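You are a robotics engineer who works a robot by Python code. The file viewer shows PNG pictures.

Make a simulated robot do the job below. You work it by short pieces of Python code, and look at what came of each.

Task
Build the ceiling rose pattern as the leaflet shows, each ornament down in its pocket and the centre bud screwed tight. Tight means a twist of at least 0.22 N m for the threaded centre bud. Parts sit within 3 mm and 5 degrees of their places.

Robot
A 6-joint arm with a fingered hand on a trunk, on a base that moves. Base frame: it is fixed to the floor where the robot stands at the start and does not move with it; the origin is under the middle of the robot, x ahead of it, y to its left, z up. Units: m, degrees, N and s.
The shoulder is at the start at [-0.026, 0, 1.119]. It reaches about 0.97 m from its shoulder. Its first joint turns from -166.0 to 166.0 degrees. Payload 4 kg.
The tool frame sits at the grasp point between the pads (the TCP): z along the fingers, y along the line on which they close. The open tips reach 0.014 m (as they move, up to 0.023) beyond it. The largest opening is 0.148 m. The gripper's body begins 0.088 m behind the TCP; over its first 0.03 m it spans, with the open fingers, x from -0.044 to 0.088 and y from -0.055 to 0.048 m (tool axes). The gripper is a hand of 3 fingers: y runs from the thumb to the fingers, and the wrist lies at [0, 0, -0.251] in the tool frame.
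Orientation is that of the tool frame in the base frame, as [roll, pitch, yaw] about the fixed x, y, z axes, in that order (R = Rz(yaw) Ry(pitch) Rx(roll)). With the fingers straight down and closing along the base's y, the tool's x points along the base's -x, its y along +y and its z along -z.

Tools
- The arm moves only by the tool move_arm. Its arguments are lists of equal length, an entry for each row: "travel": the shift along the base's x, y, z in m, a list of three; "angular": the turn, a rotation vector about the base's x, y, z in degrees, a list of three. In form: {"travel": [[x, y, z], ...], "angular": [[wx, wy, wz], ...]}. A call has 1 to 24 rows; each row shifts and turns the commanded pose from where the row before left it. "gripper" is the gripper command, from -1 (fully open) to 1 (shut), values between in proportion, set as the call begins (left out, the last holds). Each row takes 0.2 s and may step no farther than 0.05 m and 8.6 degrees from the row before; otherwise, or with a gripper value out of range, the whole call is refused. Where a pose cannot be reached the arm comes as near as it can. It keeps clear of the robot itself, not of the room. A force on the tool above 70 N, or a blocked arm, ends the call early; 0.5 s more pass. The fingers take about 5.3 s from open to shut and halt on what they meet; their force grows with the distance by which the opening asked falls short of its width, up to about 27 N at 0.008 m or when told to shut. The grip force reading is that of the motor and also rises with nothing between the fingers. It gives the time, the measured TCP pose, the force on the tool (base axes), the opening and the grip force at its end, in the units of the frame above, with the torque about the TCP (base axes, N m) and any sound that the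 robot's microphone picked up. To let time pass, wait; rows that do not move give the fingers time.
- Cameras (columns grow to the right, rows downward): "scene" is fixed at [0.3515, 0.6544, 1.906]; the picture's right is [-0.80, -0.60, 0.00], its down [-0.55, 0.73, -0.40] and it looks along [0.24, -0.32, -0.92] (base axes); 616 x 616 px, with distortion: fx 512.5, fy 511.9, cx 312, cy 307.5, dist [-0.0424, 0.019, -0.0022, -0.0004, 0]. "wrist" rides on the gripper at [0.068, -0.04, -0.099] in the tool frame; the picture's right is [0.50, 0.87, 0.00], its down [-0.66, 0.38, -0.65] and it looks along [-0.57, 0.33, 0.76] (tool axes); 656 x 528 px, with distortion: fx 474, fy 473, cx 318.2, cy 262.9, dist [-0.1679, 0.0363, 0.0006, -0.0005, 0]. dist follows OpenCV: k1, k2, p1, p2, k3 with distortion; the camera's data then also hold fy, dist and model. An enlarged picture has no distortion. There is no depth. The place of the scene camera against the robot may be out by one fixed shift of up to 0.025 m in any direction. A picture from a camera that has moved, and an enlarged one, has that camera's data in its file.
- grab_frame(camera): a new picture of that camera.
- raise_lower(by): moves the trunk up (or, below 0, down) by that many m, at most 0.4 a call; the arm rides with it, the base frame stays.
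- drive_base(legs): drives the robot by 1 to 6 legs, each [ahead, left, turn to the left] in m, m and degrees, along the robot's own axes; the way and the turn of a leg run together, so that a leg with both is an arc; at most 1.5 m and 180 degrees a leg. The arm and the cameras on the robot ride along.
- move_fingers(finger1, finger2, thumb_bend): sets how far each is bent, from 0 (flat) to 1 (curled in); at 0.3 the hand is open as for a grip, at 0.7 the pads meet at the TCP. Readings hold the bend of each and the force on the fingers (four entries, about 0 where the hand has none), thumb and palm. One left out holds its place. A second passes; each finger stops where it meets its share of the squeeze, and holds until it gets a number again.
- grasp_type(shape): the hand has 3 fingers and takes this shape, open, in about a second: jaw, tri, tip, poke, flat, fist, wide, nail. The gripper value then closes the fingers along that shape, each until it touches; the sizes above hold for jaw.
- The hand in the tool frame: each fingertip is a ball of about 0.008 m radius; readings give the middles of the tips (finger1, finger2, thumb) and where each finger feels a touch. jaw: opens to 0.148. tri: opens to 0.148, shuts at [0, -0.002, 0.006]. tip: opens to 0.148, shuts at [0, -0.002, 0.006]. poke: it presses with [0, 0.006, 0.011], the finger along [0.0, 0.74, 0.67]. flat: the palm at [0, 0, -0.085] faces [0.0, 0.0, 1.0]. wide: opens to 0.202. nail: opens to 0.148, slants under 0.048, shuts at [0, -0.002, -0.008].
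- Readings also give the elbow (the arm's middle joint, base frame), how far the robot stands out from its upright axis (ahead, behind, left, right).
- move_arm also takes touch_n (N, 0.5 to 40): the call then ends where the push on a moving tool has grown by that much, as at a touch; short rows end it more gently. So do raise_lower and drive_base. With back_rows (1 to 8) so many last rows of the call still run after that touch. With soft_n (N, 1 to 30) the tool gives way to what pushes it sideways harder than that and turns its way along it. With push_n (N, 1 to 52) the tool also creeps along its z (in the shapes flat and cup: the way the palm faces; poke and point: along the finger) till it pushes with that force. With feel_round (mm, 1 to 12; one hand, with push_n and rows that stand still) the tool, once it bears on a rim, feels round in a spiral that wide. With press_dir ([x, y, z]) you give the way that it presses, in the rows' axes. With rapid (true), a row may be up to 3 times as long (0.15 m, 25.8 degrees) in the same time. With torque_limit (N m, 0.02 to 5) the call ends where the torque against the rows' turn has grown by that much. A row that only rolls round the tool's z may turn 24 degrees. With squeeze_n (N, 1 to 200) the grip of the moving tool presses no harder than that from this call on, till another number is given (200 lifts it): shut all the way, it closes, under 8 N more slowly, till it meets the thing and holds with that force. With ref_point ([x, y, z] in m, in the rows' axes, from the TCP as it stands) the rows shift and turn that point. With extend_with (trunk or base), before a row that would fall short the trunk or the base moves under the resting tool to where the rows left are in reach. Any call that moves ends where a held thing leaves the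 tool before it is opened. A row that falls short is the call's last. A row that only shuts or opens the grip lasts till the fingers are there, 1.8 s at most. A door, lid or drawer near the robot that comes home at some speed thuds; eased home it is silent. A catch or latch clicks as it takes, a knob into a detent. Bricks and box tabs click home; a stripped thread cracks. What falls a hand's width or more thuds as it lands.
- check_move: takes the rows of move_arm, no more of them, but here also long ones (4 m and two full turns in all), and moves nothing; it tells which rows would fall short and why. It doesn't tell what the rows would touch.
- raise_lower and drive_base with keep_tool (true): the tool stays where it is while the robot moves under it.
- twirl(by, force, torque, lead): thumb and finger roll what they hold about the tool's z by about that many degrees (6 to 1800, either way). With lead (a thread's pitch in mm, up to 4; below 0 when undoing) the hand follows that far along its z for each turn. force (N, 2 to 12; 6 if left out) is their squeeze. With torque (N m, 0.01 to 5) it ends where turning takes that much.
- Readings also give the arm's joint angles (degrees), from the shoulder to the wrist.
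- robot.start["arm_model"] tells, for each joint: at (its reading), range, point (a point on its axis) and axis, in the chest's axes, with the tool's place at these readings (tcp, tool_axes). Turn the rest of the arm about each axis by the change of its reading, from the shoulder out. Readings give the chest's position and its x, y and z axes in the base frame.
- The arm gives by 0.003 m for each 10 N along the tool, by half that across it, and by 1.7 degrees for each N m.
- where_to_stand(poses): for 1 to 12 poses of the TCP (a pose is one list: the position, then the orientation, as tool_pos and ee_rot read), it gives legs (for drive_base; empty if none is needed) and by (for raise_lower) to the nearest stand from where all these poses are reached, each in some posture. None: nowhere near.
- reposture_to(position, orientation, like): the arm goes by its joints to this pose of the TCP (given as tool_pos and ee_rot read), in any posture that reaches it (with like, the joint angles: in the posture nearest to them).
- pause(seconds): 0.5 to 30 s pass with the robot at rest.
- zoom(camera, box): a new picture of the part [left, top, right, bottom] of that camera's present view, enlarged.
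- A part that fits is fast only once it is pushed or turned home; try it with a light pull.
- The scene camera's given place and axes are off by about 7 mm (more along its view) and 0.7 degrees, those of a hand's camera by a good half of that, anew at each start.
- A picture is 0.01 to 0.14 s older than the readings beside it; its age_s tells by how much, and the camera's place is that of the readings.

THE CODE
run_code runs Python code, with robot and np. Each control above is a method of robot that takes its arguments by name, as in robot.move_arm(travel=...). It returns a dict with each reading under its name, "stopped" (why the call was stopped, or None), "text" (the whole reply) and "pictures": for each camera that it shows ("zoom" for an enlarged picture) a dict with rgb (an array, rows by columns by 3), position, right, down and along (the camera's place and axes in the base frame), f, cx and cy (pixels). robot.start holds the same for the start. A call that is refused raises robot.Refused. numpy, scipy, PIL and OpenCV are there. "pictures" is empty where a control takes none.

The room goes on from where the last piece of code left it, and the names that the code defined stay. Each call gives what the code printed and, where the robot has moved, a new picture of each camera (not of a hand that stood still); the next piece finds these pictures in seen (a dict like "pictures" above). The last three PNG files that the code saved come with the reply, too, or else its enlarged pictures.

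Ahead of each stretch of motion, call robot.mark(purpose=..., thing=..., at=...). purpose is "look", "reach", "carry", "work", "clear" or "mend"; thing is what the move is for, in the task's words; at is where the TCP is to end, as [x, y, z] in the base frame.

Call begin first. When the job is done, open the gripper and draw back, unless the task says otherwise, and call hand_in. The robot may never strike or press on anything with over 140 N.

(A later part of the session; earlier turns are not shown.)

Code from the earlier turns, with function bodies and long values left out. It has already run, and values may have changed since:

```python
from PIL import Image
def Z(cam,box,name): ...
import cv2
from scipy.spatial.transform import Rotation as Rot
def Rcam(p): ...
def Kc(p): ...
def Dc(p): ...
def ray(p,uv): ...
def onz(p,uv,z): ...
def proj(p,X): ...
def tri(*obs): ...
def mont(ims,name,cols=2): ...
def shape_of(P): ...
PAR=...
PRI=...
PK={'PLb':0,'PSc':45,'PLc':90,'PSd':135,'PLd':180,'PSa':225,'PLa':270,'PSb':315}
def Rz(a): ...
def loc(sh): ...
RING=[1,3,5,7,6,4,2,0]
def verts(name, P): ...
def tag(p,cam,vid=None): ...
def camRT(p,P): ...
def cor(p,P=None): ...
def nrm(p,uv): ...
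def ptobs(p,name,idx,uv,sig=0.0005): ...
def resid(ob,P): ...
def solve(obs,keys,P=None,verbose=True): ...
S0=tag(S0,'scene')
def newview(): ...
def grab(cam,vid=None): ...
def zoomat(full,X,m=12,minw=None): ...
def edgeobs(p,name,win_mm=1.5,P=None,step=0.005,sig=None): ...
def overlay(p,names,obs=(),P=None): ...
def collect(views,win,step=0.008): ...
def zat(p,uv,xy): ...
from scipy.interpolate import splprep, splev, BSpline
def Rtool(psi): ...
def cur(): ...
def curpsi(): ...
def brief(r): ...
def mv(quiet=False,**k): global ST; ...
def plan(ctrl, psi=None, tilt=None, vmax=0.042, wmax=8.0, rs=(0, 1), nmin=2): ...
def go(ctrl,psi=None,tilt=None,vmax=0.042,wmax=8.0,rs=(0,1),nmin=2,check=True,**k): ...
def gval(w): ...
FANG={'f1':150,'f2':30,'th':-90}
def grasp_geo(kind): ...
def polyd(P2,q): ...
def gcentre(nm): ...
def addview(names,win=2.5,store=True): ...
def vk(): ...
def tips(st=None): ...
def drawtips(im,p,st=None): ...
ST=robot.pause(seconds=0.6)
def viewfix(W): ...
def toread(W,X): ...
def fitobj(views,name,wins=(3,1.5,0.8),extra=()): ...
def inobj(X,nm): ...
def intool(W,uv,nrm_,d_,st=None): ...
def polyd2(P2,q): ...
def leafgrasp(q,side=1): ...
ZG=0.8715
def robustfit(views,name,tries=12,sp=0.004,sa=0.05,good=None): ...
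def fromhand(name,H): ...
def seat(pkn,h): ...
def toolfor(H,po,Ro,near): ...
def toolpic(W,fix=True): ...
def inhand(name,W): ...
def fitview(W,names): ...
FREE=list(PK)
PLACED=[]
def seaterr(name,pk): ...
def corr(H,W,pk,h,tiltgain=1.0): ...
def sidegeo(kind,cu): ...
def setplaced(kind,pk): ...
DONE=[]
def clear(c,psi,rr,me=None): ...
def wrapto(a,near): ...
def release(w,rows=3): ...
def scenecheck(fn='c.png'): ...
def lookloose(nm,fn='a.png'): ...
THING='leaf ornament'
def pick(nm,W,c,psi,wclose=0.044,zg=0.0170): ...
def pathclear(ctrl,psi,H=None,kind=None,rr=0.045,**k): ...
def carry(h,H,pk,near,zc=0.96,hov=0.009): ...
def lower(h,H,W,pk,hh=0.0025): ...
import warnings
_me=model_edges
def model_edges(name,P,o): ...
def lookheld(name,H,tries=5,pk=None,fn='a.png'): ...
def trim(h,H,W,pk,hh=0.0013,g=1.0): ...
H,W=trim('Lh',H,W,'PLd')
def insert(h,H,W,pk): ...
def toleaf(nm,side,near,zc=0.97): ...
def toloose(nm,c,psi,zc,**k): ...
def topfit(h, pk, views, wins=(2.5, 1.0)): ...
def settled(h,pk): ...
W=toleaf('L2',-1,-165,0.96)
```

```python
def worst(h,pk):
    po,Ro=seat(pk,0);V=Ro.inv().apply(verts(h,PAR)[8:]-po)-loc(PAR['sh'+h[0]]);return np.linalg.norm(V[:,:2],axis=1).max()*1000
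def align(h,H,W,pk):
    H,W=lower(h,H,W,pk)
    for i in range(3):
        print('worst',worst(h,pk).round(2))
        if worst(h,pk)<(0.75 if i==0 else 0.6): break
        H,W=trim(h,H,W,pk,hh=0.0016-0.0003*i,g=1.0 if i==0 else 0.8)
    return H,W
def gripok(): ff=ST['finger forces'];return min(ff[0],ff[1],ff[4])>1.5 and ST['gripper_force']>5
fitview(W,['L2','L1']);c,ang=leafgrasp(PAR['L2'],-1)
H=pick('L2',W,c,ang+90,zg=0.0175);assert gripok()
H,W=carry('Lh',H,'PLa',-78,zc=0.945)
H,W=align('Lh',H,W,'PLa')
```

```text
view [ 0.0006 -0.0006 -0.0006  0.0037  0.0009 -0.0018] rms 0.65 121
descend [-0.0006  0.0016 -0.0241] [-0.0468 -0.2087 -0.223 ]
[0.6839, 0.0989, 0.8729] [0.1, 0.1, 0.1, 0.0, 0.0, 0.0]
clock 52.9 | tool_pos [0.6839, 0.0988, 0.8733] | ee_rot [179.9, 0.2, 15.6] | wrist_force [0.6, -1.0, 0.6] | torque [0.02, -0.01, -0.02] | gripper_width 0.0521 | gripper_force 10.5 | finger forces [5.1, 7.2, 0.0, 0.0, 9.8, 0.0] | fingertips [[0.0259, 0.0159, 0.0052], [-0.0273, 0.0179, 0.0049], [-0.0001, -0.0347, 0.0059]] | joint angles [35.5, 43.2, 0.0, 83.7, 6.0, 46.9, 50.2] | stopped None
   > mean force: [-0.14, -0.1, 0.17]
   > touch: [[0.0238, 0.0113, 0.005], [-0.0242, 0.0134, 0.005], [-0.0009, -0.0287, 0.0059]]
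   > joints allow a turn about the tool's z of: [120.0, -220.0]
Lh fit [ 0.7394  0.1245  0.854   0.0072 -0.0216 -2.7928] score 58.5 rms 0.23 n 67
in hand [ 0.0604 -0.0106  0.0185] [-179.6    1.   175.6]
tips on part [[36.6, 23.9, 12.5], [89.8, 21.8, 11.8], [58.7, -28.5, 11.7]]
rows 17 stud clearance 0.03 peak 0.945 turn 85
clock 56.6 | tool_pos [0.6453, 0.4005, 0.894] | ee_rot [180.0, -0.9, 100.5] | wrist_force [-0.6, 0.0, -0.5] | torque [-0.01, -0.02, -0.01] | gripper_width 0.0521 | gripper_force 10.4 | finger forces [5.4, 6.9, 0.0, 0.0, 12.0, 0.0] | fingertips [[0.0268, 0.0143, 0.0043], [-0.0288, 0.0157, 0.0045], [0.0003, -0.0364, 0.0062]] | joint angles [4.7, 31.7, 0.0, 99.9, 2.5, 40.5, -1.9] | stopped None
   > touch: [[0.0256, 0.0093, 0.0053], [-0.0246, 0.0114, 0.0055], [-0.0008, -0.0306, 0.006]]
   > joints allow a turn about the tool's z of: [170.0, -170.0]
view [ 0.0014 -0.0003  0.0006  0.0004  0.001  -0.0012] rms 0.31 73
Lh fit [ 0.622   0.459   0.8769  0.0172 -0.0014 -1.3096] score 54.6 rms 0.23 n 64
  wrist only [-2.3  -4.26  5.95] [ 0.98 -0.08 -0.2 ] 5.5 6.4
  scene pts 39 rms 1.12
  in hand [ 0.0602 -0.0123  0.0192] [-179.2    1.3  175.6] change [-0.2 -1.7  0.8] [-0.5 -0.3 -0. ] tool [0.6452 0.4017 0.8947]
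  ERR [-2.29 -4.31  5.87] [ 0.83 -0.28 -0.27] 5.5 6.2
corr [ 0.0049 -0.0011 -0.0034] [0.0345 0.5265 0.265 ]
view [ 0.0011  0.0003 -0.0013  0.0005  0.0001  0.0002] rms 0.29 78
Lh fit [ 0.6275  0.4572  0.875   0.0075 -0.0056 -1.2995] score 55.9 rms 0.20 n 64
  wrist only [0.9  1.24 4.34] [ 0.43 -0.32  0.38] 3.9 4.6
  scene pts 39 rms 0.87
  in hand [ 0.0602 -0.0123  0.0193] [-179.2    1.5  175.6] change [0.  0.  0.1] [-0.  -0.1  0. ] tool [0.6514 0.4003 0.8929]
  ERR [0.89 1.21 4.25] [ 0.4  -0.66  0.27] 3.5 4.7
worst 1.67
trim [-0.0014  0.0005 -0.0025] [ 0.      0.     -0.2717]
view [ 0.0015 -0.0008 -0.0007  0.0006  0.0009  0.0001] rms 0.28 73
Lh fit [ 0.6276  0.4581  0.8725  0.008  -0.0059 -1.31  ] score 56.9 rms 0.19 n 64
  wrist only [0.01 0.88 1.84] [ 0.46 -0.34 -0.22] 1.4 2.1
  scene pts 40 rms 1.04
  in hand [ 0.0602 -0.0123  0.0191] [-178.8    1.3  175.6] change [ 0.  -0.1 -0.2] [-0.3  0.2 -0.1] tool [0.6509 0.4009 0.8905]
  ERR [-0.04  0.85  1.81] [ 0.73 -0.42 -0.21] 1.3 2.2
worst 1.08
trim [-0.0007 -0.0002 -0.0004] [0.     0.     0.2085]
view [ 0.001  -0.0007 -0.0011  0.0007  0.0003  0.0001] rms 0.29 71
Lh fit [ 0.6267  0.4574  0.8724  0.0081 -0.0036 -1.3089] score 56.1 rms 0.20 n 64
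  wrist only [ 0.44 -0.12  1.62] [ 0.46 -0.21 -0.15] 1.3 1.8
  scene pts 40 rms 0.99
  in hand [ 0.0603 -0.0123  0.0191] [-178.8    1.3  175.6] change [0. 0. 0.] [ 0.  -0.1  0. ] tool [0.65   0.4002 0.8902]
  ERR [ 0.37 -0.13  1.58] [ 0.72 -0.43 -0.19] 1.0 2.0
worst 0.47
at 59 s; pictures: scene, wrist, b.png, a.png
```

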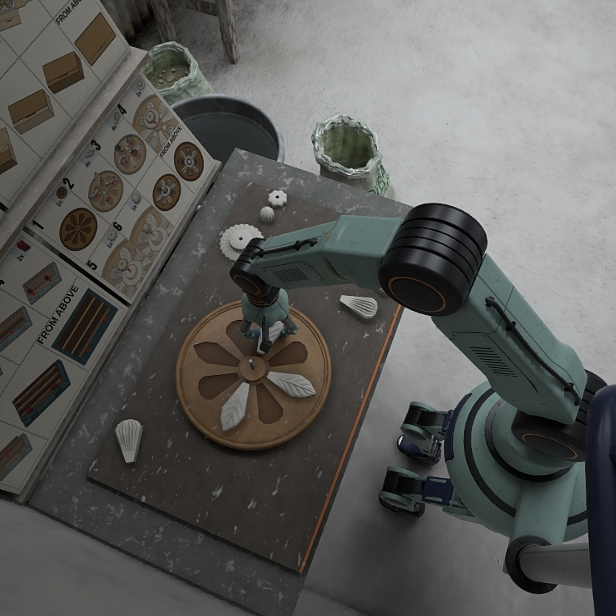

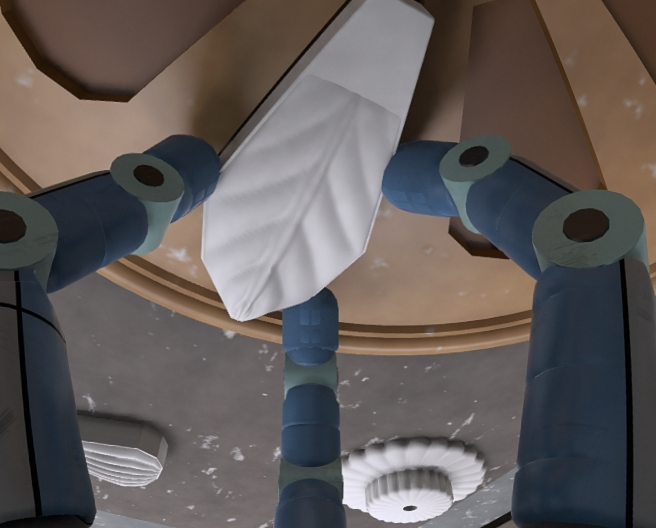

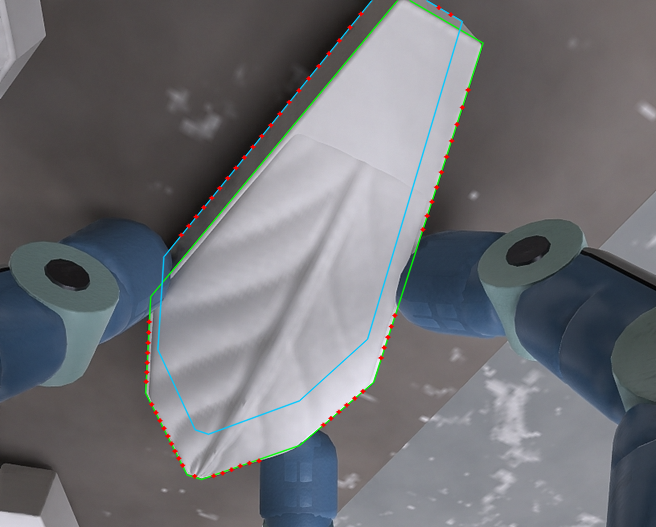

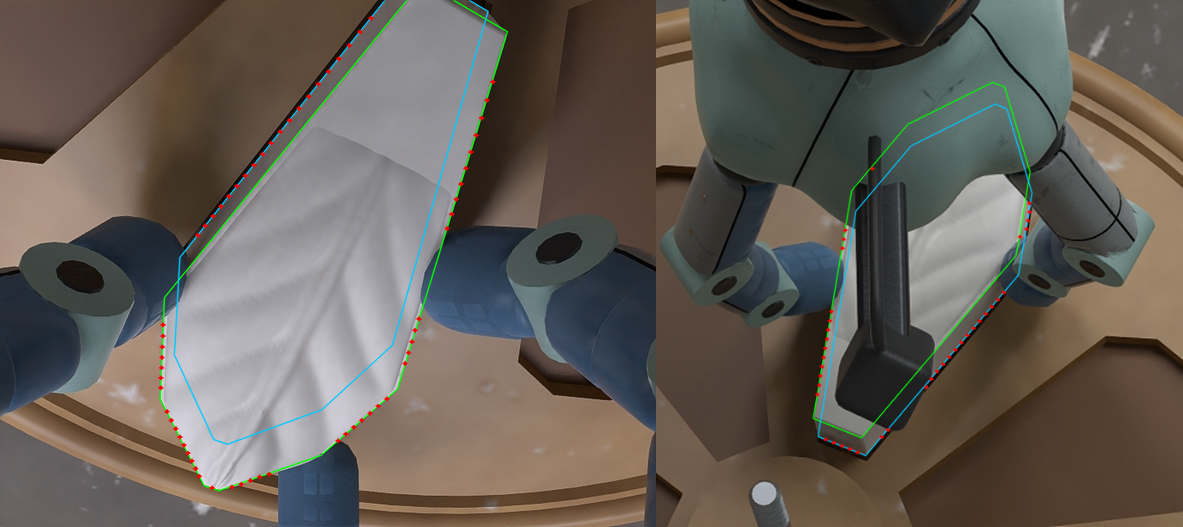

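```python
def plan(ctrl,psi=None,tilt=None,vmax=0.042,wmax=8.0,rs=(0,1),nmin=2):
    p0,R0=cur();C=np.array([p0]+list(ctrl),float);k=min(2,len(C)-1)
    kn=np.r_[[0]*k,np.linspace(0,1,len(C)-k+1),[1]*k];D=BSpline(kn,C,k)(np.linspace(0,1,600))
    s=np.r_[0,np.cumsum(np.linalg.norm(np.diff(D,axis=0),axis=1))];L=max(s[-1],1e-9);sn=s/L if s[-1]>1e-6 else np.linspace(0,1,600)
    ps0=curpsi();psi=ps0 if psi is None else psi
    e0=(R0*Rtool(ps0).inv()).as_rotvec();e1=np.zeros(3) if tilt is None else np.array(tilt)
    for n in range(nmin,49):
        t=(np.arange(n)+.5)/n;v=np.minimum(1,np.minimum(t/0.2+0.05,np.sin(np.pi/2*np.minimum(1,(1-t)/0.38))**2+0.01));u=np.r_[0,np.cumsum(v)]/v.sum()
        Pn=np.array([np.interp(u,sn,D[:,i]) for i in range(3)]).T
        tt=np.linspace(0,1,n+1);t0,t1=np.interp([rs[0],max(rs[1],0.97)],u,tt);w=np.clip((tt-t0)/(t1-t0),0,1)
        Rs=[Rot.from_rotvec(e0+(e1-e0)*a)*Rtool(ps0+(psi-ps0)*a) for a in w]
        T=np.diff(Pn,axis=0);A=np.array([np.degrees((Rs[i+1]*Rs[i].inv()).as_rotvec()) for i in range(n)])
        if np.linalg.norm(T,axis=1).max()<=vmax and np.linalg.norm(A,axis=1).max()<=wmax: break
    return T,A,Pn
def place(h,H,W,pk,w):
    insert(h,H,W,pk);assert seaterr(h,pk)[0][2]<-1.4 and ST['wrist_force'][2]<2.5
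    release(w);assert settled(h,pk);setplaced(h[0],pk)
place('Lh',H,W,'PLa',0.072)
W=toleaf('L1',-1,-148,0.95)
```

```text
clock 59.7 | tool_pos [0.6499, 0.3999, 0.8856] | ee_rot [-179.5, -0.7, 101.1] | wrist_force [-0.2, -0.4, -0.1] | torque [-0.01, -0.02, -0.07] | gripper_width 0.0521 | gripper_force 10.2 | finger forces [5.4, 7.1, 0.0, 0.0, 12.1, 0.0] | fingertips [[0.0268, 0.0143, 0.0043], [-0.0288, 0.0157, 0.0045], [0.0003, -0.0364, 0.0062]] | joint angles [4.8, 33.4, 0.0, 98.4, 2.1, 40.8, -2.3] | stopped None
   > touch: [[0.0258, 0.009, 0.005], [-0.0244, 0.011, 0.0055], [-0.001, -0.0312, 0.0058]]
   > joints allow a turn about the tool's z of: [170.0, -170.0]
view [ 0.002  -0.0005 -0.      0.0007  0.0006  0.0005] rms 0.35 61
  inserted [ 0.34 -0.02 -2.45] [ 0.68 -0.5   0.32] -3.1 -2.0 slip in hand mm 0.09
clock 61.3 | tool_pos [0.6486, 0.4008, 0.8893] | ee_rot [-179.5, -0.7, 101.1] | wrist_force [-0.2, -0.8, -1.0] | torque [-0.02, -0.01, -0.02] | gripper_width 0.0722 | gripper_force 0.1 | finger forces [0.0, 0.0, 0.1, 0.0, 0.0, 0.0] | fingertips [[0.0381, 0.0215, 0.0063], [-0.0381, 0.0215, 0.0052], [-0.0001, -0.0433, 0.0057]] | joint angles [4.7, 33.1, 0.0, 98.5, 2.1, 41.0, -2.2] | stopped None
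   > joints allow a turn about the tool's z of: [170.0, -170.0]
view [ 0.0021 -0.0002  0.0005  0.0008  0.0006 -0.0009] rms 0.34 68
  settled [ 0.67 -0.21 -4.74] [ 0.11 -0.05  0.29] -4.8 -4.7 rms 0.32 62
[0.5483 0.0764] -147.55246212597442 [(76, 'S1'), (83, 'S1'), (10, 'S1')]
rows 13 stud clearance 0.055 peak 0.95 turn -69
clock 64.2 | tool_pos [0.5509, 0.0765, 0.8938] | ee_rot [179.9, -0.3, 32.1] | wrist_force [0.7, 0.0, 0.3] | torque [-0.03, 0.02, 0.01] | gripper_width 0.0722 | gripper_force 0.1 | finger forces [0.0, 0.0, 0.1, 0.0, 0.0, 0.0] | fingertips [[0.0381, 0.0215, 0.0063], [-0.0381, 0.0215, 0.0052], [-0.0001, -0.0433, 0.0057]] | joint angles [44.2, 28.9, 0.0, 110.4, 10.1, 35.3, 20.7] | stopped None
   > joints allow a turn about the tool's z of: [150.0, -190.0]
Lg fit [ 0.5962  0.1131 -2.5788] score 48.7 rms 0.38 n 77
moved by [-0.4  0.9  0.1]
at 64 s; pictures: scene, wrist, b.png, a.png, c.png
```

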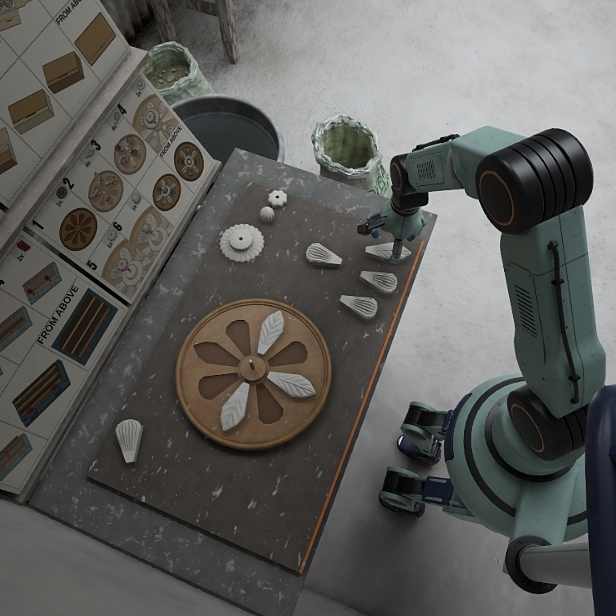

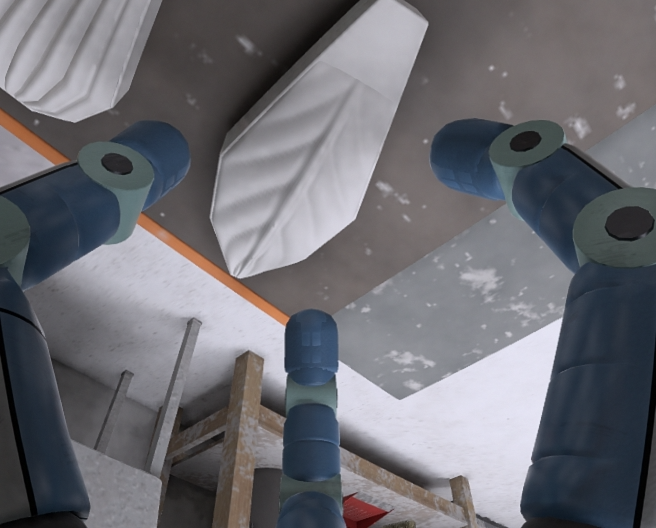

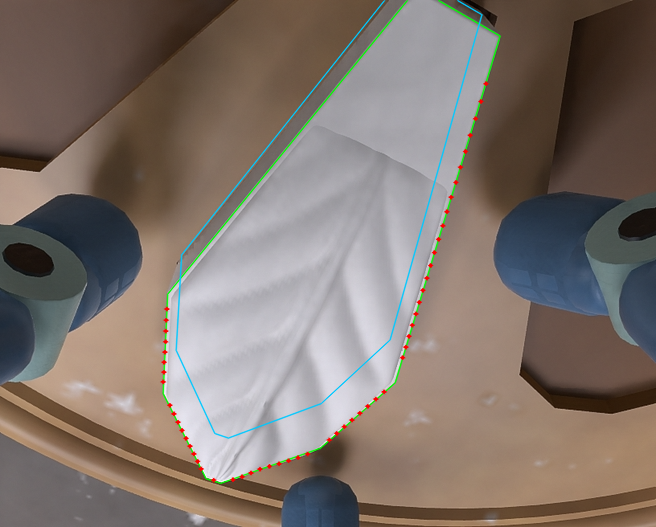

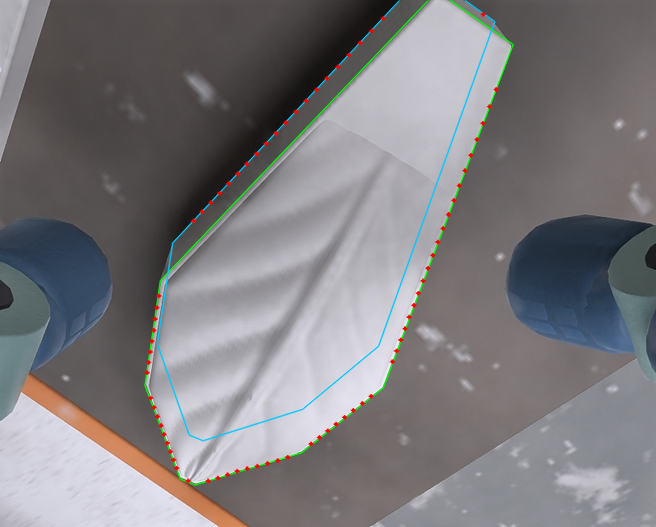

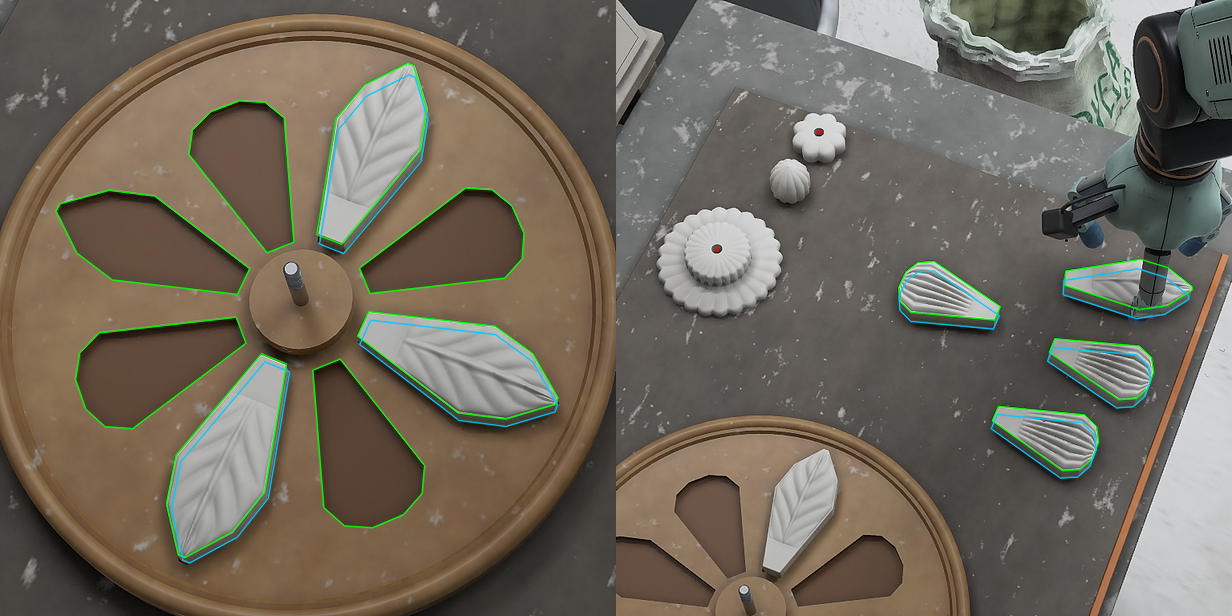

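```python
def go(ctrl,psi=None,tilt=None,vmax=0.042,wmax=8.0,rs=(0,1),nmin=2,check=True,**k):
    T,A,Pn=plan(ctrl,psi,tilt,vmax,wmax,rs,nmin)
    while len(T)>24 and wmax<16:
        wmax+=1;vmax=min(0.049,vmax+0.002);T,A,Pn=plan(ctrl,psi,tilt,vmax,wmax,rs,nmin)
    assert len(T)<=24
    if np.linalg.norm(A,axis=1).max()>8.55: k['rapid']=True
    tx=robot.check_move(travel=T.tolist(),angular=A.tolist())['text']
    if 'would fall short' in tx: print(tx); raise Exception('short')
    return mv(travel=T,angular=A,**k)
fitview(W,['L1','S1']);c,ang=leafgrasp(PAR['L1'],-1)
H=pick('L1',W,c,ang+90,zg=0.0175);assert gripok()
H,W=carry('Lh',H,'PLb',11,zc=0.96,hov=0.011)
H,W=align('Lh',H,W,'PLb')
```

```text
view [ 0.0008  0.0007 -0.0004  0.0008 -0.0002  0.0001] rms 0.35 77
descend [-0.0029  0.0007 -0.0221] [-0.2272  0.3837  0.2879]
[0.546, 0.0747, 0.8739] [0.1, 0.1, 0.1, 0.0, 0.1, 0.1]
clock 66.5 | tool_pos [0.546, 0.0747, 0.874] | ee_rot [179.9, 0.1, 32.7] | wrist_force [0.5, -0.2, 0.1] | torque [0.01, -0.03, -0.02] | gripper_width 0.0521 | gripper_force 9.5 | finger forces [6.4, 6.6, 0.1, 0.0, 9.8, 0.0] | fingertips [[0.0273, 0.0172, 0.0052], [-0.0272, 0.0168, 0.0047], [0.0003, -0.0341, 0.006]] | joint angles [44.1, 31.0, 0.0, 111.2, 10.0, 32.5, 20.2] | stopped None
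   > mean force: [0.02, -0.16, 0.16]
   > touch: [[0.0256, 0.0116, 0.005], [-0.0239, 0.0124, 0.0048], [-0.0004, -0.0279, 0.0055]]
   > joints allow a turn about the tool's z of: [150.0, -190.0]
Lh fit [ 0.5925  0.1162  0.8537  0.0152 -0.0259 -2.5137] score 58.3 rms 0.19 n 65
in hand [ 0.062  -0.0088  0.0195] [-179.2    1.3  176.7]
tips on part [[36.4, 24.2, 13.2], [90.8, 20.6, 12.5], [60.4, -28.6, 12.6]]
rows 29 stud clearance 0.01 peak 0.96 turn 159
rows 29 stud clearance 0.01 peak 0.975 turn 159
rows 29 stud clearance 0.013 peak 0.99 turn 159
rows 29 stud clearance 0.016 peak 1.005 turn 159
rows 29 stud clearance 0.02 peak 1.02 turn 159
rows 29 stud clearance 0.022 peak 1.035 turn 159
clock 71.3 | tool_pos [0.7091, 0.5244, 0.8994] | ee_rot [-179.5, -0.4, -168.4] | wrist_force [-0.1, 0.6, 0.0] | torque [0.0, -0.01, 0.0] | gripper_width 0.0525 | gripper_force 9.2 | finger forces [6.8, 5.9, 0.1, 0.1, 11.6, 0.0] | fingertips [[0.0281, 0.0143, 0.0051], [-0.0276, 0.0157, 0.0056], [-0.0002, -0.0347, 0.0063]] | joint angles [-6.2, 43.8, 0.0, 74.3, -1.6, 54.5, -79.3] | stopped None
   > touch: [[0.026, 0.0104, 0.0051], [-0.0247, 0.0107, 0.0053], [-0.0001, -0.0298, 0.0065]]
   > joints allow a turn about the tool's z of: [250.0, -90.0]
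view [ 0.0013 -0.0004  0.      0.0005  0.0006 -0.0008] rms 0.24 73
Lh fit [0.6491 0.5017 0.8812 0.0102 0.0018 0.2535] score 57.4 rms 0.19 n 65
  wrist only [-0.83  1.58 10.03] [ 0.58  0.1  -0.64] 9.8 10.3
  scene pts 46 rms 0.48
  in hand [ 0.0618 -0.01    0.019 ] [-178.4    0.4  177. ] change [-0.2 -1.2 -0.6] [-0.7  0.9  0.3] tool [0.7078 0.5242 0.8994]
  ERR [-0.82  1.69  9.95] [ 1.02  0.06 -0.59] 9.5 10.4
corr [ 0.0011 -0.0012 -0.0075] [-0.5812 -0.1935  0.5953]
view [ 0.0014  0.0002  0.0002  0.0001  0.0002 -0.0001] rms 0.25 61
Lh fit [ 0.6502  0.4987  0.8725  0.0016 -0.0027  0.2623] score 57.3 rms 0.18 n 64
  wrist only [-0.61 -1.02  1.68] [ 0.09 -0.15 -0.13] 1.5 1.8
  scene pts 45 rms 0.82
  in hand [ 0.0619 -0.01    0.0193] [-178.1    0.7  177. ] change [0.1 0.1 0.3] [-0.3 -0.2  0. ] tool [0.7085 0.5218 0.891 ]
  ERR [-0.69 -0.86  1.59] [ 0.85 -0.37 -0.11] 1.1 2.0
worst 1.17
trim [0.0004 0.001  0.0001] [-0.      0.      0.1034]
view [ 0.0018  0.0015 -0.0012 -0.0001  0.0002 -0.0002] rms 0.4 57
Lh fit [ 0.6517  0.4985  0.8733 -0.0028 -0.0029  0.2763] score 56.9 rms 0.20 n 64
  wrist only [ 0.77 -0.72  2.45] [-0.16 -0.16  0.67] 2.3 2.6
  scene pts 44 rms 0.64
  in hand [ 0.0624 -0.0108  0.0189] [-177.7    0.8  176.5] change [ 0.5 -0.9 -0.4] [-0.4 -0.1 -0.5] tool [0.7099 0.5228 0.8915]
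  ERR [ 0.31 -0.56  2.68] [ 1.26 -0.29  0.75] 2.1 3.2
worst 1.44
trim [-0.0003  0.0004 -0.0013] [-0.     -0.     -0.7501]
view [ 0.0008 -0.0006  0.0004  0.0002  0.0007 -0.0005] rms 0.21 61
Lh fit [ 0.6508  0.4998  0.8731 -0.0061 -0.0034  0.2659] score 57.8 rms 0.18 n 64
  wrist only [0.25 0.06 2.31] [-0.35 -0.2   0.07] 2.1 2.5
  scene pts 43 rms 0.58
  in hand [ 0.0621 -0.0109  0.019 ] [-178.5    0.7  176.5] change [-0.3 -0.1  0.1] [0.8 0.  0. ] tool [0.7093 0.5236 0.8913]
  ERR [0.2  0.2  2.26] [ 0.36 -0.24  0.14] 1.9 2.5
worst 0.36
at 73 s; pictures: scene, wrist, b.png, a.png
```

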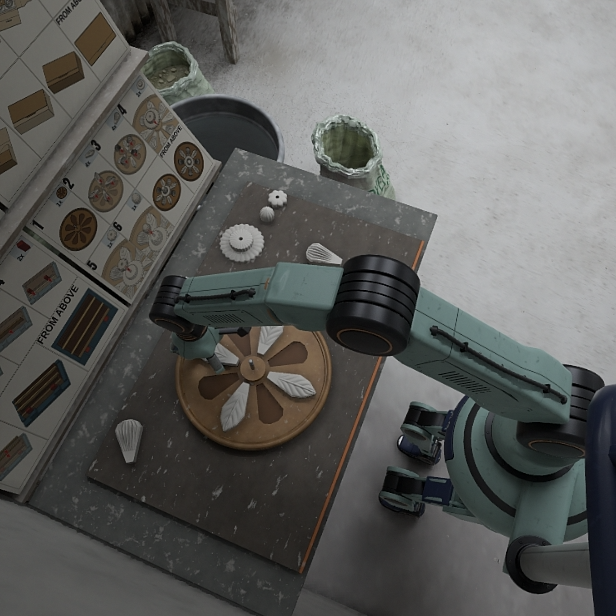

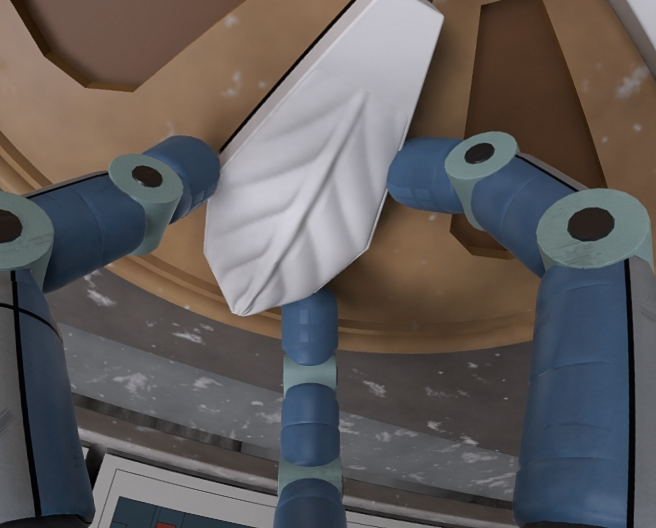

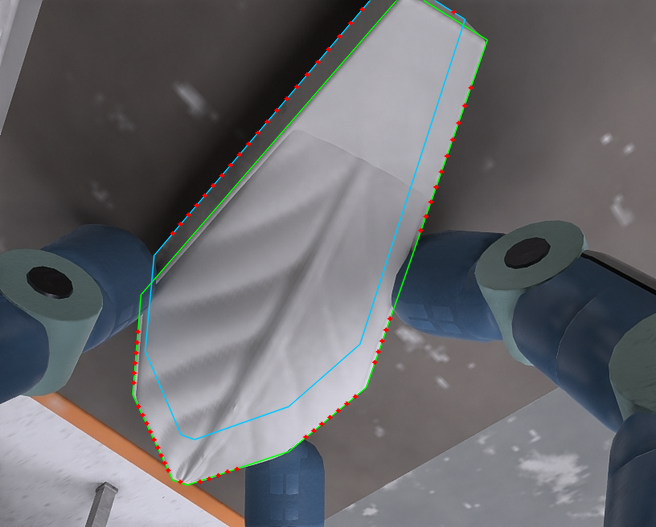

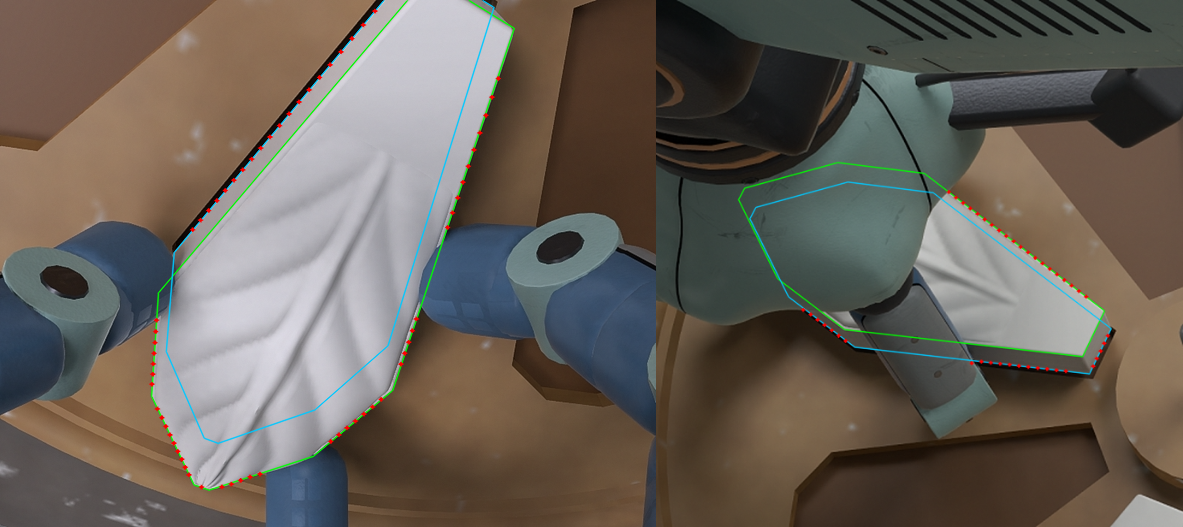

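```python
def model_edges(name,P,o):
    V,E=_me(name,P,o);return V,[e for e in E if e[1]!=e[0]+8 and not('_' in name and e[0]>=8)]
def grasp_geo(kind,rb=0.006):
    sh=PAR['sh'+kind];m=(sh[5]-sh[4])/sh[1];b=rb*np.hypot(1,m);ut=sh[3]+rb
    rr=(sh[4]+b+m*ut)/(0.866+1.5*m);return ut-rr,rr
print(grasp_geo('S'))
def toshell(nm,dig,near,zc=0.96):
    c=gcentre(nm);psi=wrapto(np.degrees(PAR[nm][2])-FANG[dig],near);print(c,psi,clear(c,psi,0.038,nm));assert abs(psi-near)<15
    return toloose(nm,c,psi,zc,gripper=gval(0.060))
def fitplaced(names):
    for nm in names:
        z=zoomat(S0,verts(nm,PAR),m=8);pk=nm[2:];se,es=topfit(nm,pk,[z],wins=(1.5,0.8))
        po,Ro=seat(pk,-0.0047);q0=np.r_[po,Ro.as_euler('xyz')];PRI[nm]=(q0,np.array([.001,.001,.0001,.001,.001,.01]));s=solve(es,[nm],verbose=False);PRI.pop(nm)
        print(nm,'flat fit',*seaterr(nm,pk)[:2],np.sqrt(np.mean(s.fun**2)).round(2))
        if nm not in PLACED and len(s.fun)>35 and np.sqrt(np.mean(s.fun**2))<0.6: PLACED.append(nm)
place('Lh',H,W,'PLb',0.062)
THING='shell ornament'
W=toshell('S3','f2',-15)
fitplaced(DONE);print(PLACED)
```

```text
(np.float64(0.05979677150126843), np.float64(0.030056025881991123))
clock 74.6 | tool_pos [0.7103, 0.5224, 0.8847] | ee_rot [-179.0, -0.4, -168.7] | wrist_force [-0.6, 0.3, 0.3] | torque [0.01, -0.05, 0.0] | gripper_width 0.054 | gripper_force 10.0 | finger forces [6.8, 6.4, 0.1, 0.0, 12.3, 0.0] | fingertips [[0.0281, 0.0143, 0.0051], [-0.0263, 0.0155, 0.0042], [-0.0008, -0.0351, 0.0042]] | joint angles [-6.3, 45.3, 0.0, 73.9, -2.3, 53.5, -78.6] | stopped None
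   > touch: [[0.0271, 0.0089, 0.0053], [-0.0234, 0.0096, 0.0051], [0.0001, -0.0298, 0.005]]
   > joints allow a turn about the tool's z of: [250.0, -90.0]
view [ 0.0014  0.0005  0.0004 -0.0001 -0.0001  0.0003] rms 0.27 60
  inserted [-0.04 -0.33 -4.12] [ 0.43 -0.27 -0.3 ] -4.5 -3.9 slip in hand mm 0.1
clock 76.3 | tool_pos [0.7114, 0.5222, 0.8862] | ee_rot [-179.0, -0.4, -168.7] | wrist_force [0.1, -0.1, -0.3] | torque [-0.01, 0.01, -0.03] | gripper_width 0.0624 | gripper_force 0.1 | finger forces [0.0, 0.1, 0.0, 0.0, 0.0, 0.0] | fingertips [[0.0324, 0.0183, 0.0054], [-0.0336, 0.0196, 0.0044], [-0.0009, -0.0383, 0.0065]] | joint angles [-6.3, 45.2, 0.0, 73.9, -2.3, 53.7, -78.6] | stopped None
   > joints allow a turn about the tool's z of: [250.0, -90.0]
view [ 0.0019 -0.     -0.0004  0.0003  0.0006  0.0001] rms 0.3 60
  settled [-0.01 -0.44 -4.61] [0.06 0.   0.05] -4.6 -4.6 rms 0.29 62
[0.6797 0.1887] -14.756361220388404 [(76, 'S2'), (79, 'R'), (91, 'S1')]
rows 13 stud clearance 0.031 peak 0.96 turn -26
clock 79.1 | tool_pos [0.6792, 0.1886, 0.8989] | ee_rot [-179.9, -0.3, 165.6] | wrist_force [-0.6, 0.3, 0.1] | torque [0.01, -0.01, 0.01] | gripper_width 0.0588 | gripper_force 0.1 | finger forces [0.0, 0.0, 0.1, 0.1, 0.0, 0.1] | fingertips [[0.0329, 0.0188, 0.0063], [-0.0331, 0.019, 0.006], [-0.0009, -0.0383, 0.0065]] | joint angles [27.2, 36.5, 0.0, 90.8, 4.9, 45.9, -90.9] | stopped None
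   > joints allow a turn about the tool's z of: [260.0, -80.0]
Sg fit [0.6227 0.1716 0.2672] score 31.0 rms 0.27 n 39
moved by [ 0.7 -1.4  0.1]
  settled [-0.13  0.78 -2.88] [-0.01  0.12 -0.03] -3.0 -2.8 rms 0.11 49
L_PLc flat fit [-0.44  0.32 -4.7 ] [ 0.    0.   -0.08] 0.18
  settled [ 0.19 -0.55 -2.98] [-0.09  0.27  0.13] -3.2 -2.7 rms 0.11 49
L_PLd flat fit [-0.05 -0.05 -4.7 ] [-0.    0.    0.15] 0.18
  settled [-0.   -0.65 -3.24] [0.11 0.03 0.26] -3.3 -3.2 rms 0.17 54
L_PLa flat fit [ 0.55 -0.33 -4.7 ] [ 0.  -0.   0.2] 0.2
  settled [-0.64 -0.08 -2.93] [-0.06  0.25  0.04] -3.1 -2.7 rms 0.17 54
L_PLb flat fit [ 0.   -0.51 -4.7 ] [-0.    0.    0.13] 0.21
['L_PLc', 'L_PLd', 'L_PLa', 'L_PLb']
at 79 s; pictures: scene, wrist, b.png, a.png, c.png
```

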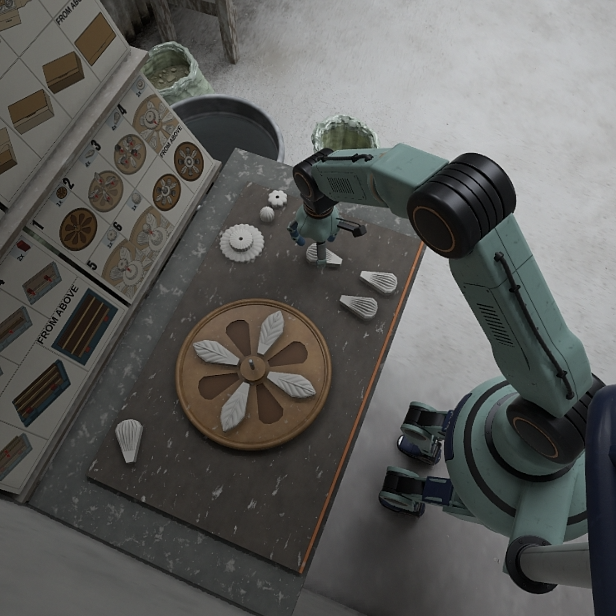

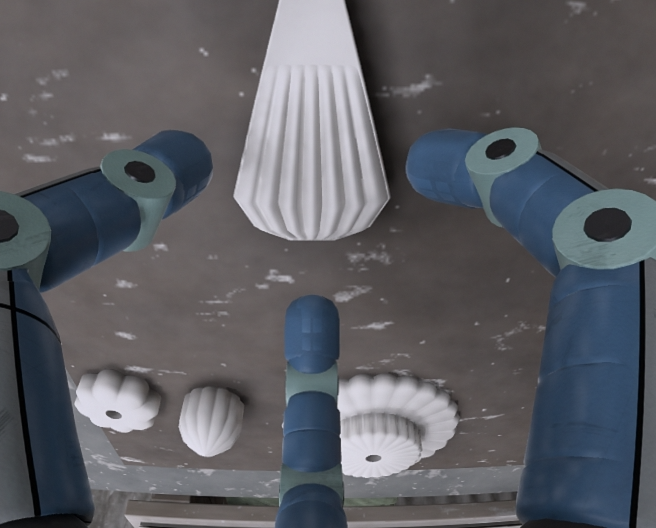

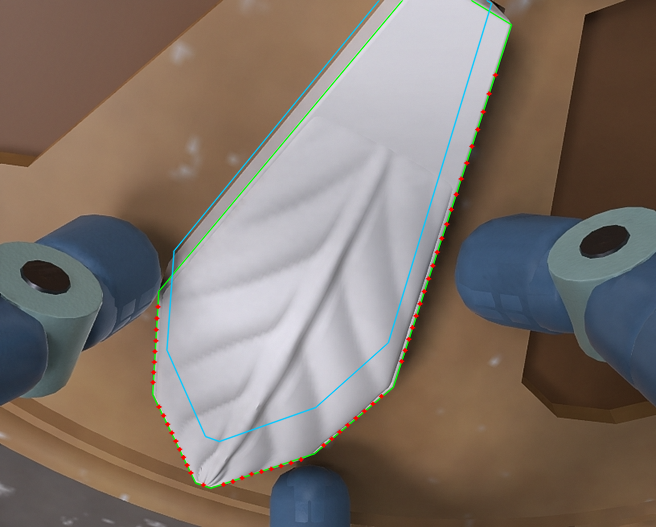

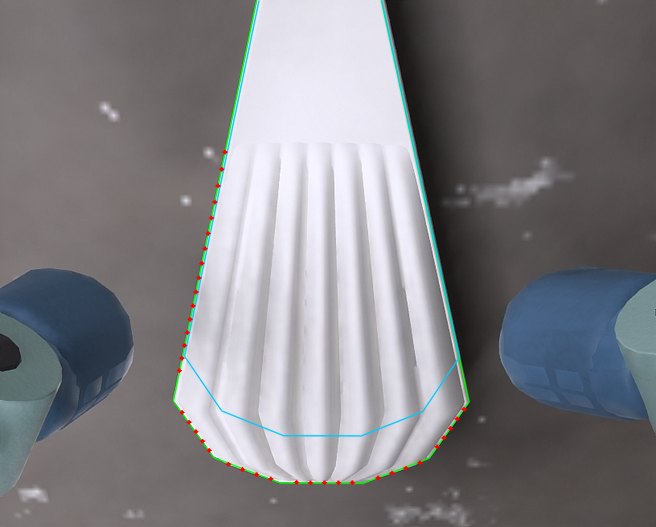

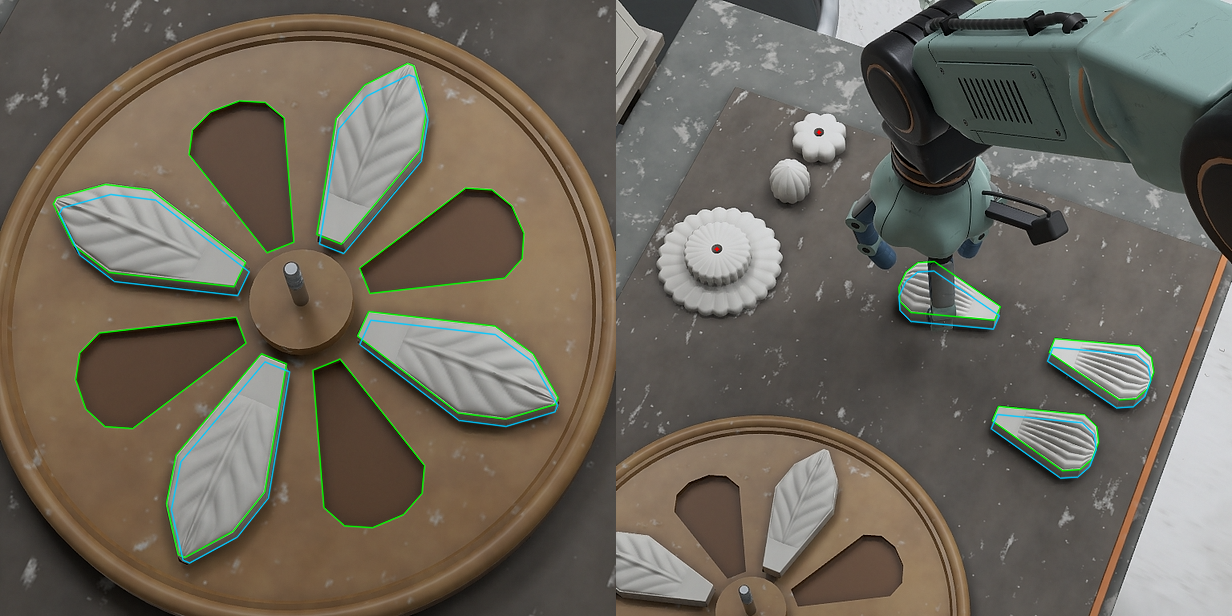

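```python
def model_edges(name,P,o):
    V=verts(name,P);E=[];up=V[0]-V[8];up/=np.linalg.norm(up)
    for i in range(8):
        a,b=RING[i],RING[(i+1)%8];nn=np.cross(V[b]-V[a],up);nn/=np.linalg.norm(nn);d=o-V[a];f=nn@d/np.linalg.norm(d)
        if name in PK or f<0.008: E.append((a,b,nn))
        elif '_' not in name and f>0.035: E.append((a+8,b+8,nn))
    return V,E
fitview(W,['S3'])
ZFB=tag(robot.zoom(camera='wrist',box=[65,350,255,470])['pictures']['zoom'],'wrist',W['vid']);ZR=tag(robot.zoom(camera='wrist',box=[325,365,470,485])['pictures']['zoom'],'wrist',W['vid'])
mont([ZFB['rgb'],ZR['rgb']],'c.png')
H=pick('S3',W,gcentre('S3'),np.degrees(PAR['S3'][2])-30,wclose=0.035,zg=0.0175)
```

```text
view [ 0.0013 -0.0002  0.0004  0.0001  0.0014 -0.0004] rms 0.33 56
descend [ 0.0007 -0.0011 -0.027 ] [ 0.0653 -0.2629 -0.4222]
[0.6805, 0.1878, 0.8697] [0.0, 0.0, 0.0, 0.0, 0.0, 0.1]
clock 81.7 | tool_pos [0.6806, 0.1877, 0.8698] | ee_rot [-179.9, 0.2, 165.1] | wrist_force [-0.1, 0.0, 0.7] | torque [0.0, -0.01, 0.01] | gripper_width 0.043 | gripper_force 10.1 | finger forces [8.7, 8.2, 0.1, 0.0, 8.9, 0.1] | fingertips [[0.0268, 0.0155, 0.0065], [-0.0244, 0.0142, 0.0065], [-0.0002, -0.0292, 0.0061]] | joint angles [27.0, 39.3, 0.0, 91.1, 5.1, 42.4, -90.6] | stopped None
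   > mean force: [-0.09, -0.38, 0.2]
   > touch: [[0.0226, 0.0131, 0.0063], [-0.0201, 0.0125, 0.0057], [0.001, -0.0243, 0.0065]]
   > joints allow a turn about the tool's z of: [260.0, -80.0]
Sh fit [ 0.6211  0.1732  0.8516  0.0048 -0.049   0.2483] score 35.8 rms 0.43 n 52
in hand [ 0.0526 -0.0299  0.0187] [-179.5    2.8  150.9]
tips on part [[45.2, 27.2, 9.8], [89.2, 1.1, 7.8], [47.0, -25.0, 10.5]]
at 82 s; pictures: scene, wrist, c.png, b.png
```

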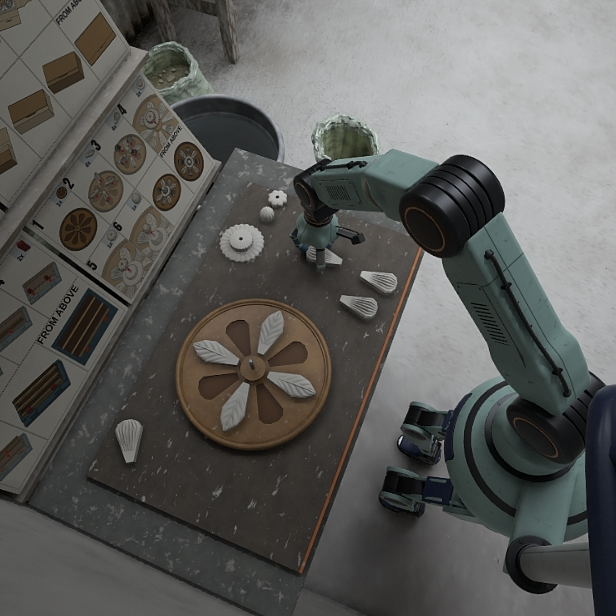

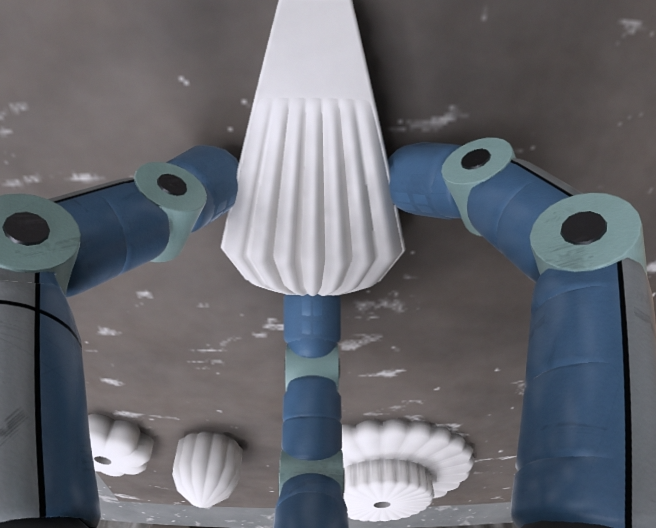

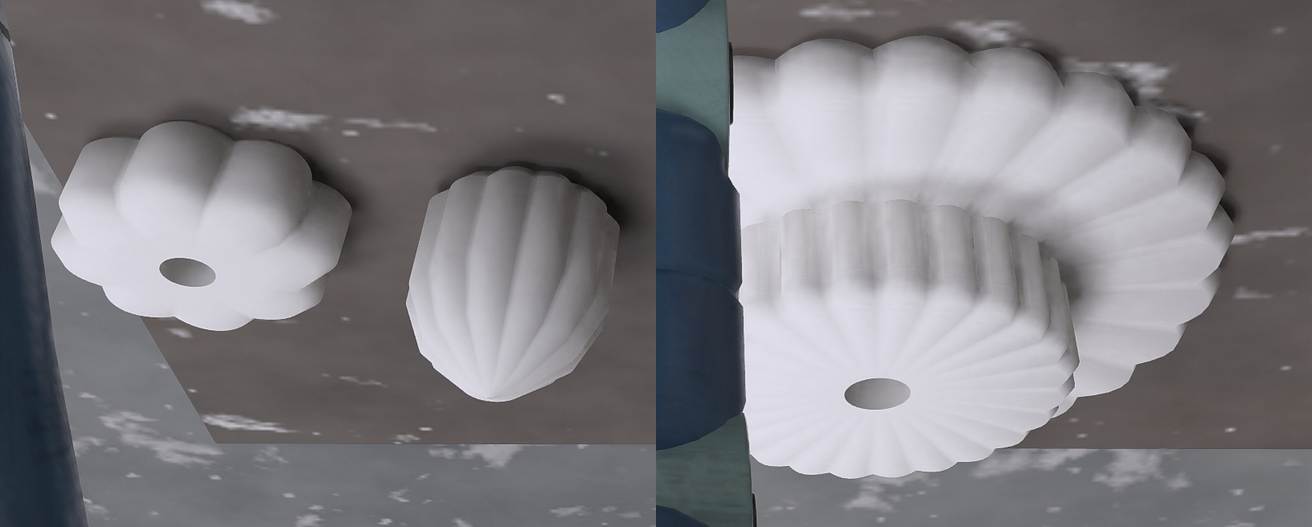

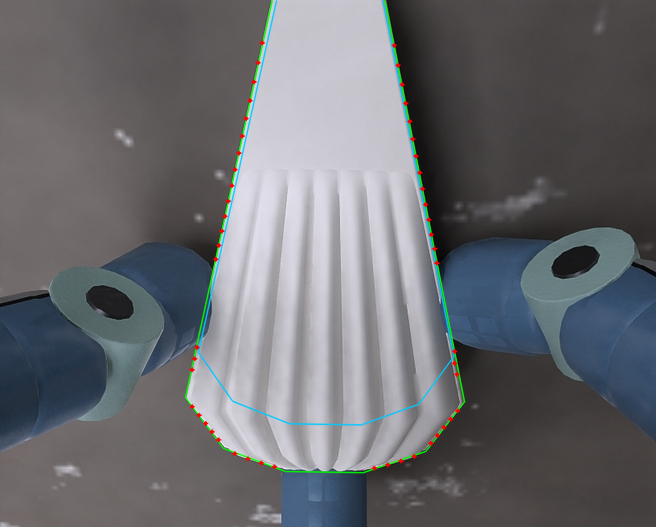

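```python
def model_edges(name,P,o):
    V=verts(name,P);E=[];up=V[0]-V[8];up/=np.linalg.norm(up)
    for i in range(8):
        a,b=RING[i],RING[(i+1)%8];nn=np.cross(V[b]-V[a],up);nn/=np.linalg.norm(nn);d=o-V[a];f=nn@d/np.linalg.norm(d)
        if name[0]=='S' and min(a,b)>=4 and (nn@d)/(up@d)<-0.85: continue
        if name in PK or f<0.008: E.append((a,b,nn))
        elif '_' not in name and f>0.035: E.append((a+8,b+8,nn))
    return V,E
v=newview();W=grab('wrist',v);PAR['Sg']=PAR['S3'].copy();zs=zoomat(S0,verts('Sg',PAR),m=8);z=zoomat(W,verts('Sg',PAR),m=30)
PRI['v%d'%v]=(np.array([.001,0,0,0,0,0]),np.array([.001]*3+[.001]*3))
for w in (2.5,1.0):
    e=[edgeobs(p,'Sg',w,step=.003) for p in (z,zs)];s=solve(e,['Sg','v%d'%v])
PAR['Sh']=np.array([*PAR['Sg'][:2],PAR['zb'][0],0,0,PAR['Sg'][2]]);H=inhand('Sh',W);print(H[0],H[1].as_euler('xyz',degrees=True))
s=solve([dict(o,name='Sh') for o in e],['Sh'])
mont([overlay(z,['Sg'],e),cv2.resize(overlay(zs,['Sg'],e),(527,527))],'b.png')
def carry(h,H,pk,near,zc=0.96,hov=0.009):
    pt,ps,tl=toolfor(H,*seat(pk,-0.003),near);assert abs(ps-near)<25,(ps,near)
    robot.mark(purpose='carry',thing=THING,at=pt.round(4).tolist())
    pt,ps,tl=toolfor(H,*seat(pk,hov),near);p,R=cur()
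    for zc in np.arange(zc,1.06,0.015):
        ctrl=[[p[0],p[1],zc],[pt[0],pt[1],zc],pt]
        if pathclear(ctrl,ps,H,h[0],rr=0.035,vmax=0.036,rs=(0.08,0.85))>0.02: break
    else: raise Exception('no clear path')
    r=go(ctrl,ps,tilt=tl*0.5,vmax=0.036,rs=(0.08,0.85),rest=1);assert not r['stopped']
    return lookheld(h,H,pk=pk)
def go(ctrl,psi=None,tilt=None,vmax=0.042,wmax=8.0,rs=(0,1),nmin=2,rest=1,**k):
    T,A,Pn=plan(ctrl,psi,tilt,vmax,wmax,rs,nmin)
    while len(T)>24-rest and wmax<16:
        wmax+=1;vmax=min(0.049,vmax+0.002);T,A,Pn=plan(ctrl,psi,tilt,vmax,wmax,rs,nmin)
    T=np.vstack([T,np.zeros((rest,3))]);A=np.vstack([A,np.zeros((rest,3))]);assert len(T)<=24
    if np.linalg.norm(A,axis=1).max()>8.55: k['rapid']=True
    tx=robot.check_move(travel=T.tolist(),angular=A.tolist())['text']
    if 'would fall short' in tx: print(tx); raise Exception('short')
    return mv(travel=T,angular=A,**k)
assert gripok()
H,W=carry('Sh',H,'PSb',-60,zc=0.965,hov=0.015)
```

```text
Sg [0.6212 0.1734 0.2486] +- [0.0001 0.0001 0.0019]
v41 [ 0.0003  0.0004  0.0008 -0.0001 -0.0002  0.    ] +- [0.0001 0.0002 0.0002 0.001  0.001  0.001 ]
rms 0.24002435371006217 87
Sg [0.6211 0.1734 0.2487] +- [0.0001 0.0001 0.0019]
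v41 [ 0.0003  0.0004  0.0008 -0.0001 -0.0001 -0.0001] +- [0.0001 0.0002 0.0002 0.001  0.001  0.001 ]
rms 0.3151477448030302 89
[ 0.0531 -0.0303  0.0155] [-179.7925   -0.0208  150.8529]
Sh [0.6211 0.1736 0.8546 0.0082 0.0027 0.2476] +- [0.0001 0.0002 0.0003 0.0096 0.0056 0.0023]
rms 0.2895822472789738 83
rows 14 stud clearance 0.03 peak 0.965 turn -44
clock 85.1 | tool_pos [0.7006, 0.4444, 0.902] | ee_rot [-179.9, 0.1, 120.9] | wrist_force [0.3, -0.3, 0.1] | torque [-0.01, 0.0, -0.03] | gripper_width 0.0426 | gripper_force 10.3 | finger forces [9.4, 7.7, 0.1, 0.0, 9.2, 0.0] | fingertips [[0.0273, 0.0147, 0.0061], [-0.0244, 0.0142, 0.0065], [-0.0002, -0.0292, 0.0061]] | joint angles [0.9, 38.7, 0.0, 84.1, 0.0, 49.3, -16.7] | stopped None
   > touch: [[0.0232, 0.0115, 0.0061], [-0.0196, 0.0124, 0.006], [0.0011, -0.0237, 0.0066]]
   > joints allow a turn about the tool's z of: [190.0, -150.0]
view [ 0.0007  0.0002 -0.0002  0.0001  0.0004 -0.0012] rms 0.56 35
Sh fit [ 0.6465  0.4757  0.8878  0.0034  0.0183 -0.5179] score 32.1 rms 0.36 n 44
  wrist only [-1.46  1.51 15.76] [0.19 1.05 0.16] 15.2 16.8
  scene pts 32 rms 0.74
  in hand [ 0.0534 -0.0306  0.0152] [-179.4   -0.3  150.7] change [ 0.2 -0.3 -0.4] [-0.2  0.4 -0.2] tool [0.7003 0.4457 0.9021]
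  ERR [-1.39  1.55 15.57] [0.53 0.24 0.07] 15.3 15.9
at 85 s; pictures: scene, wrist, b.png, a.png
```

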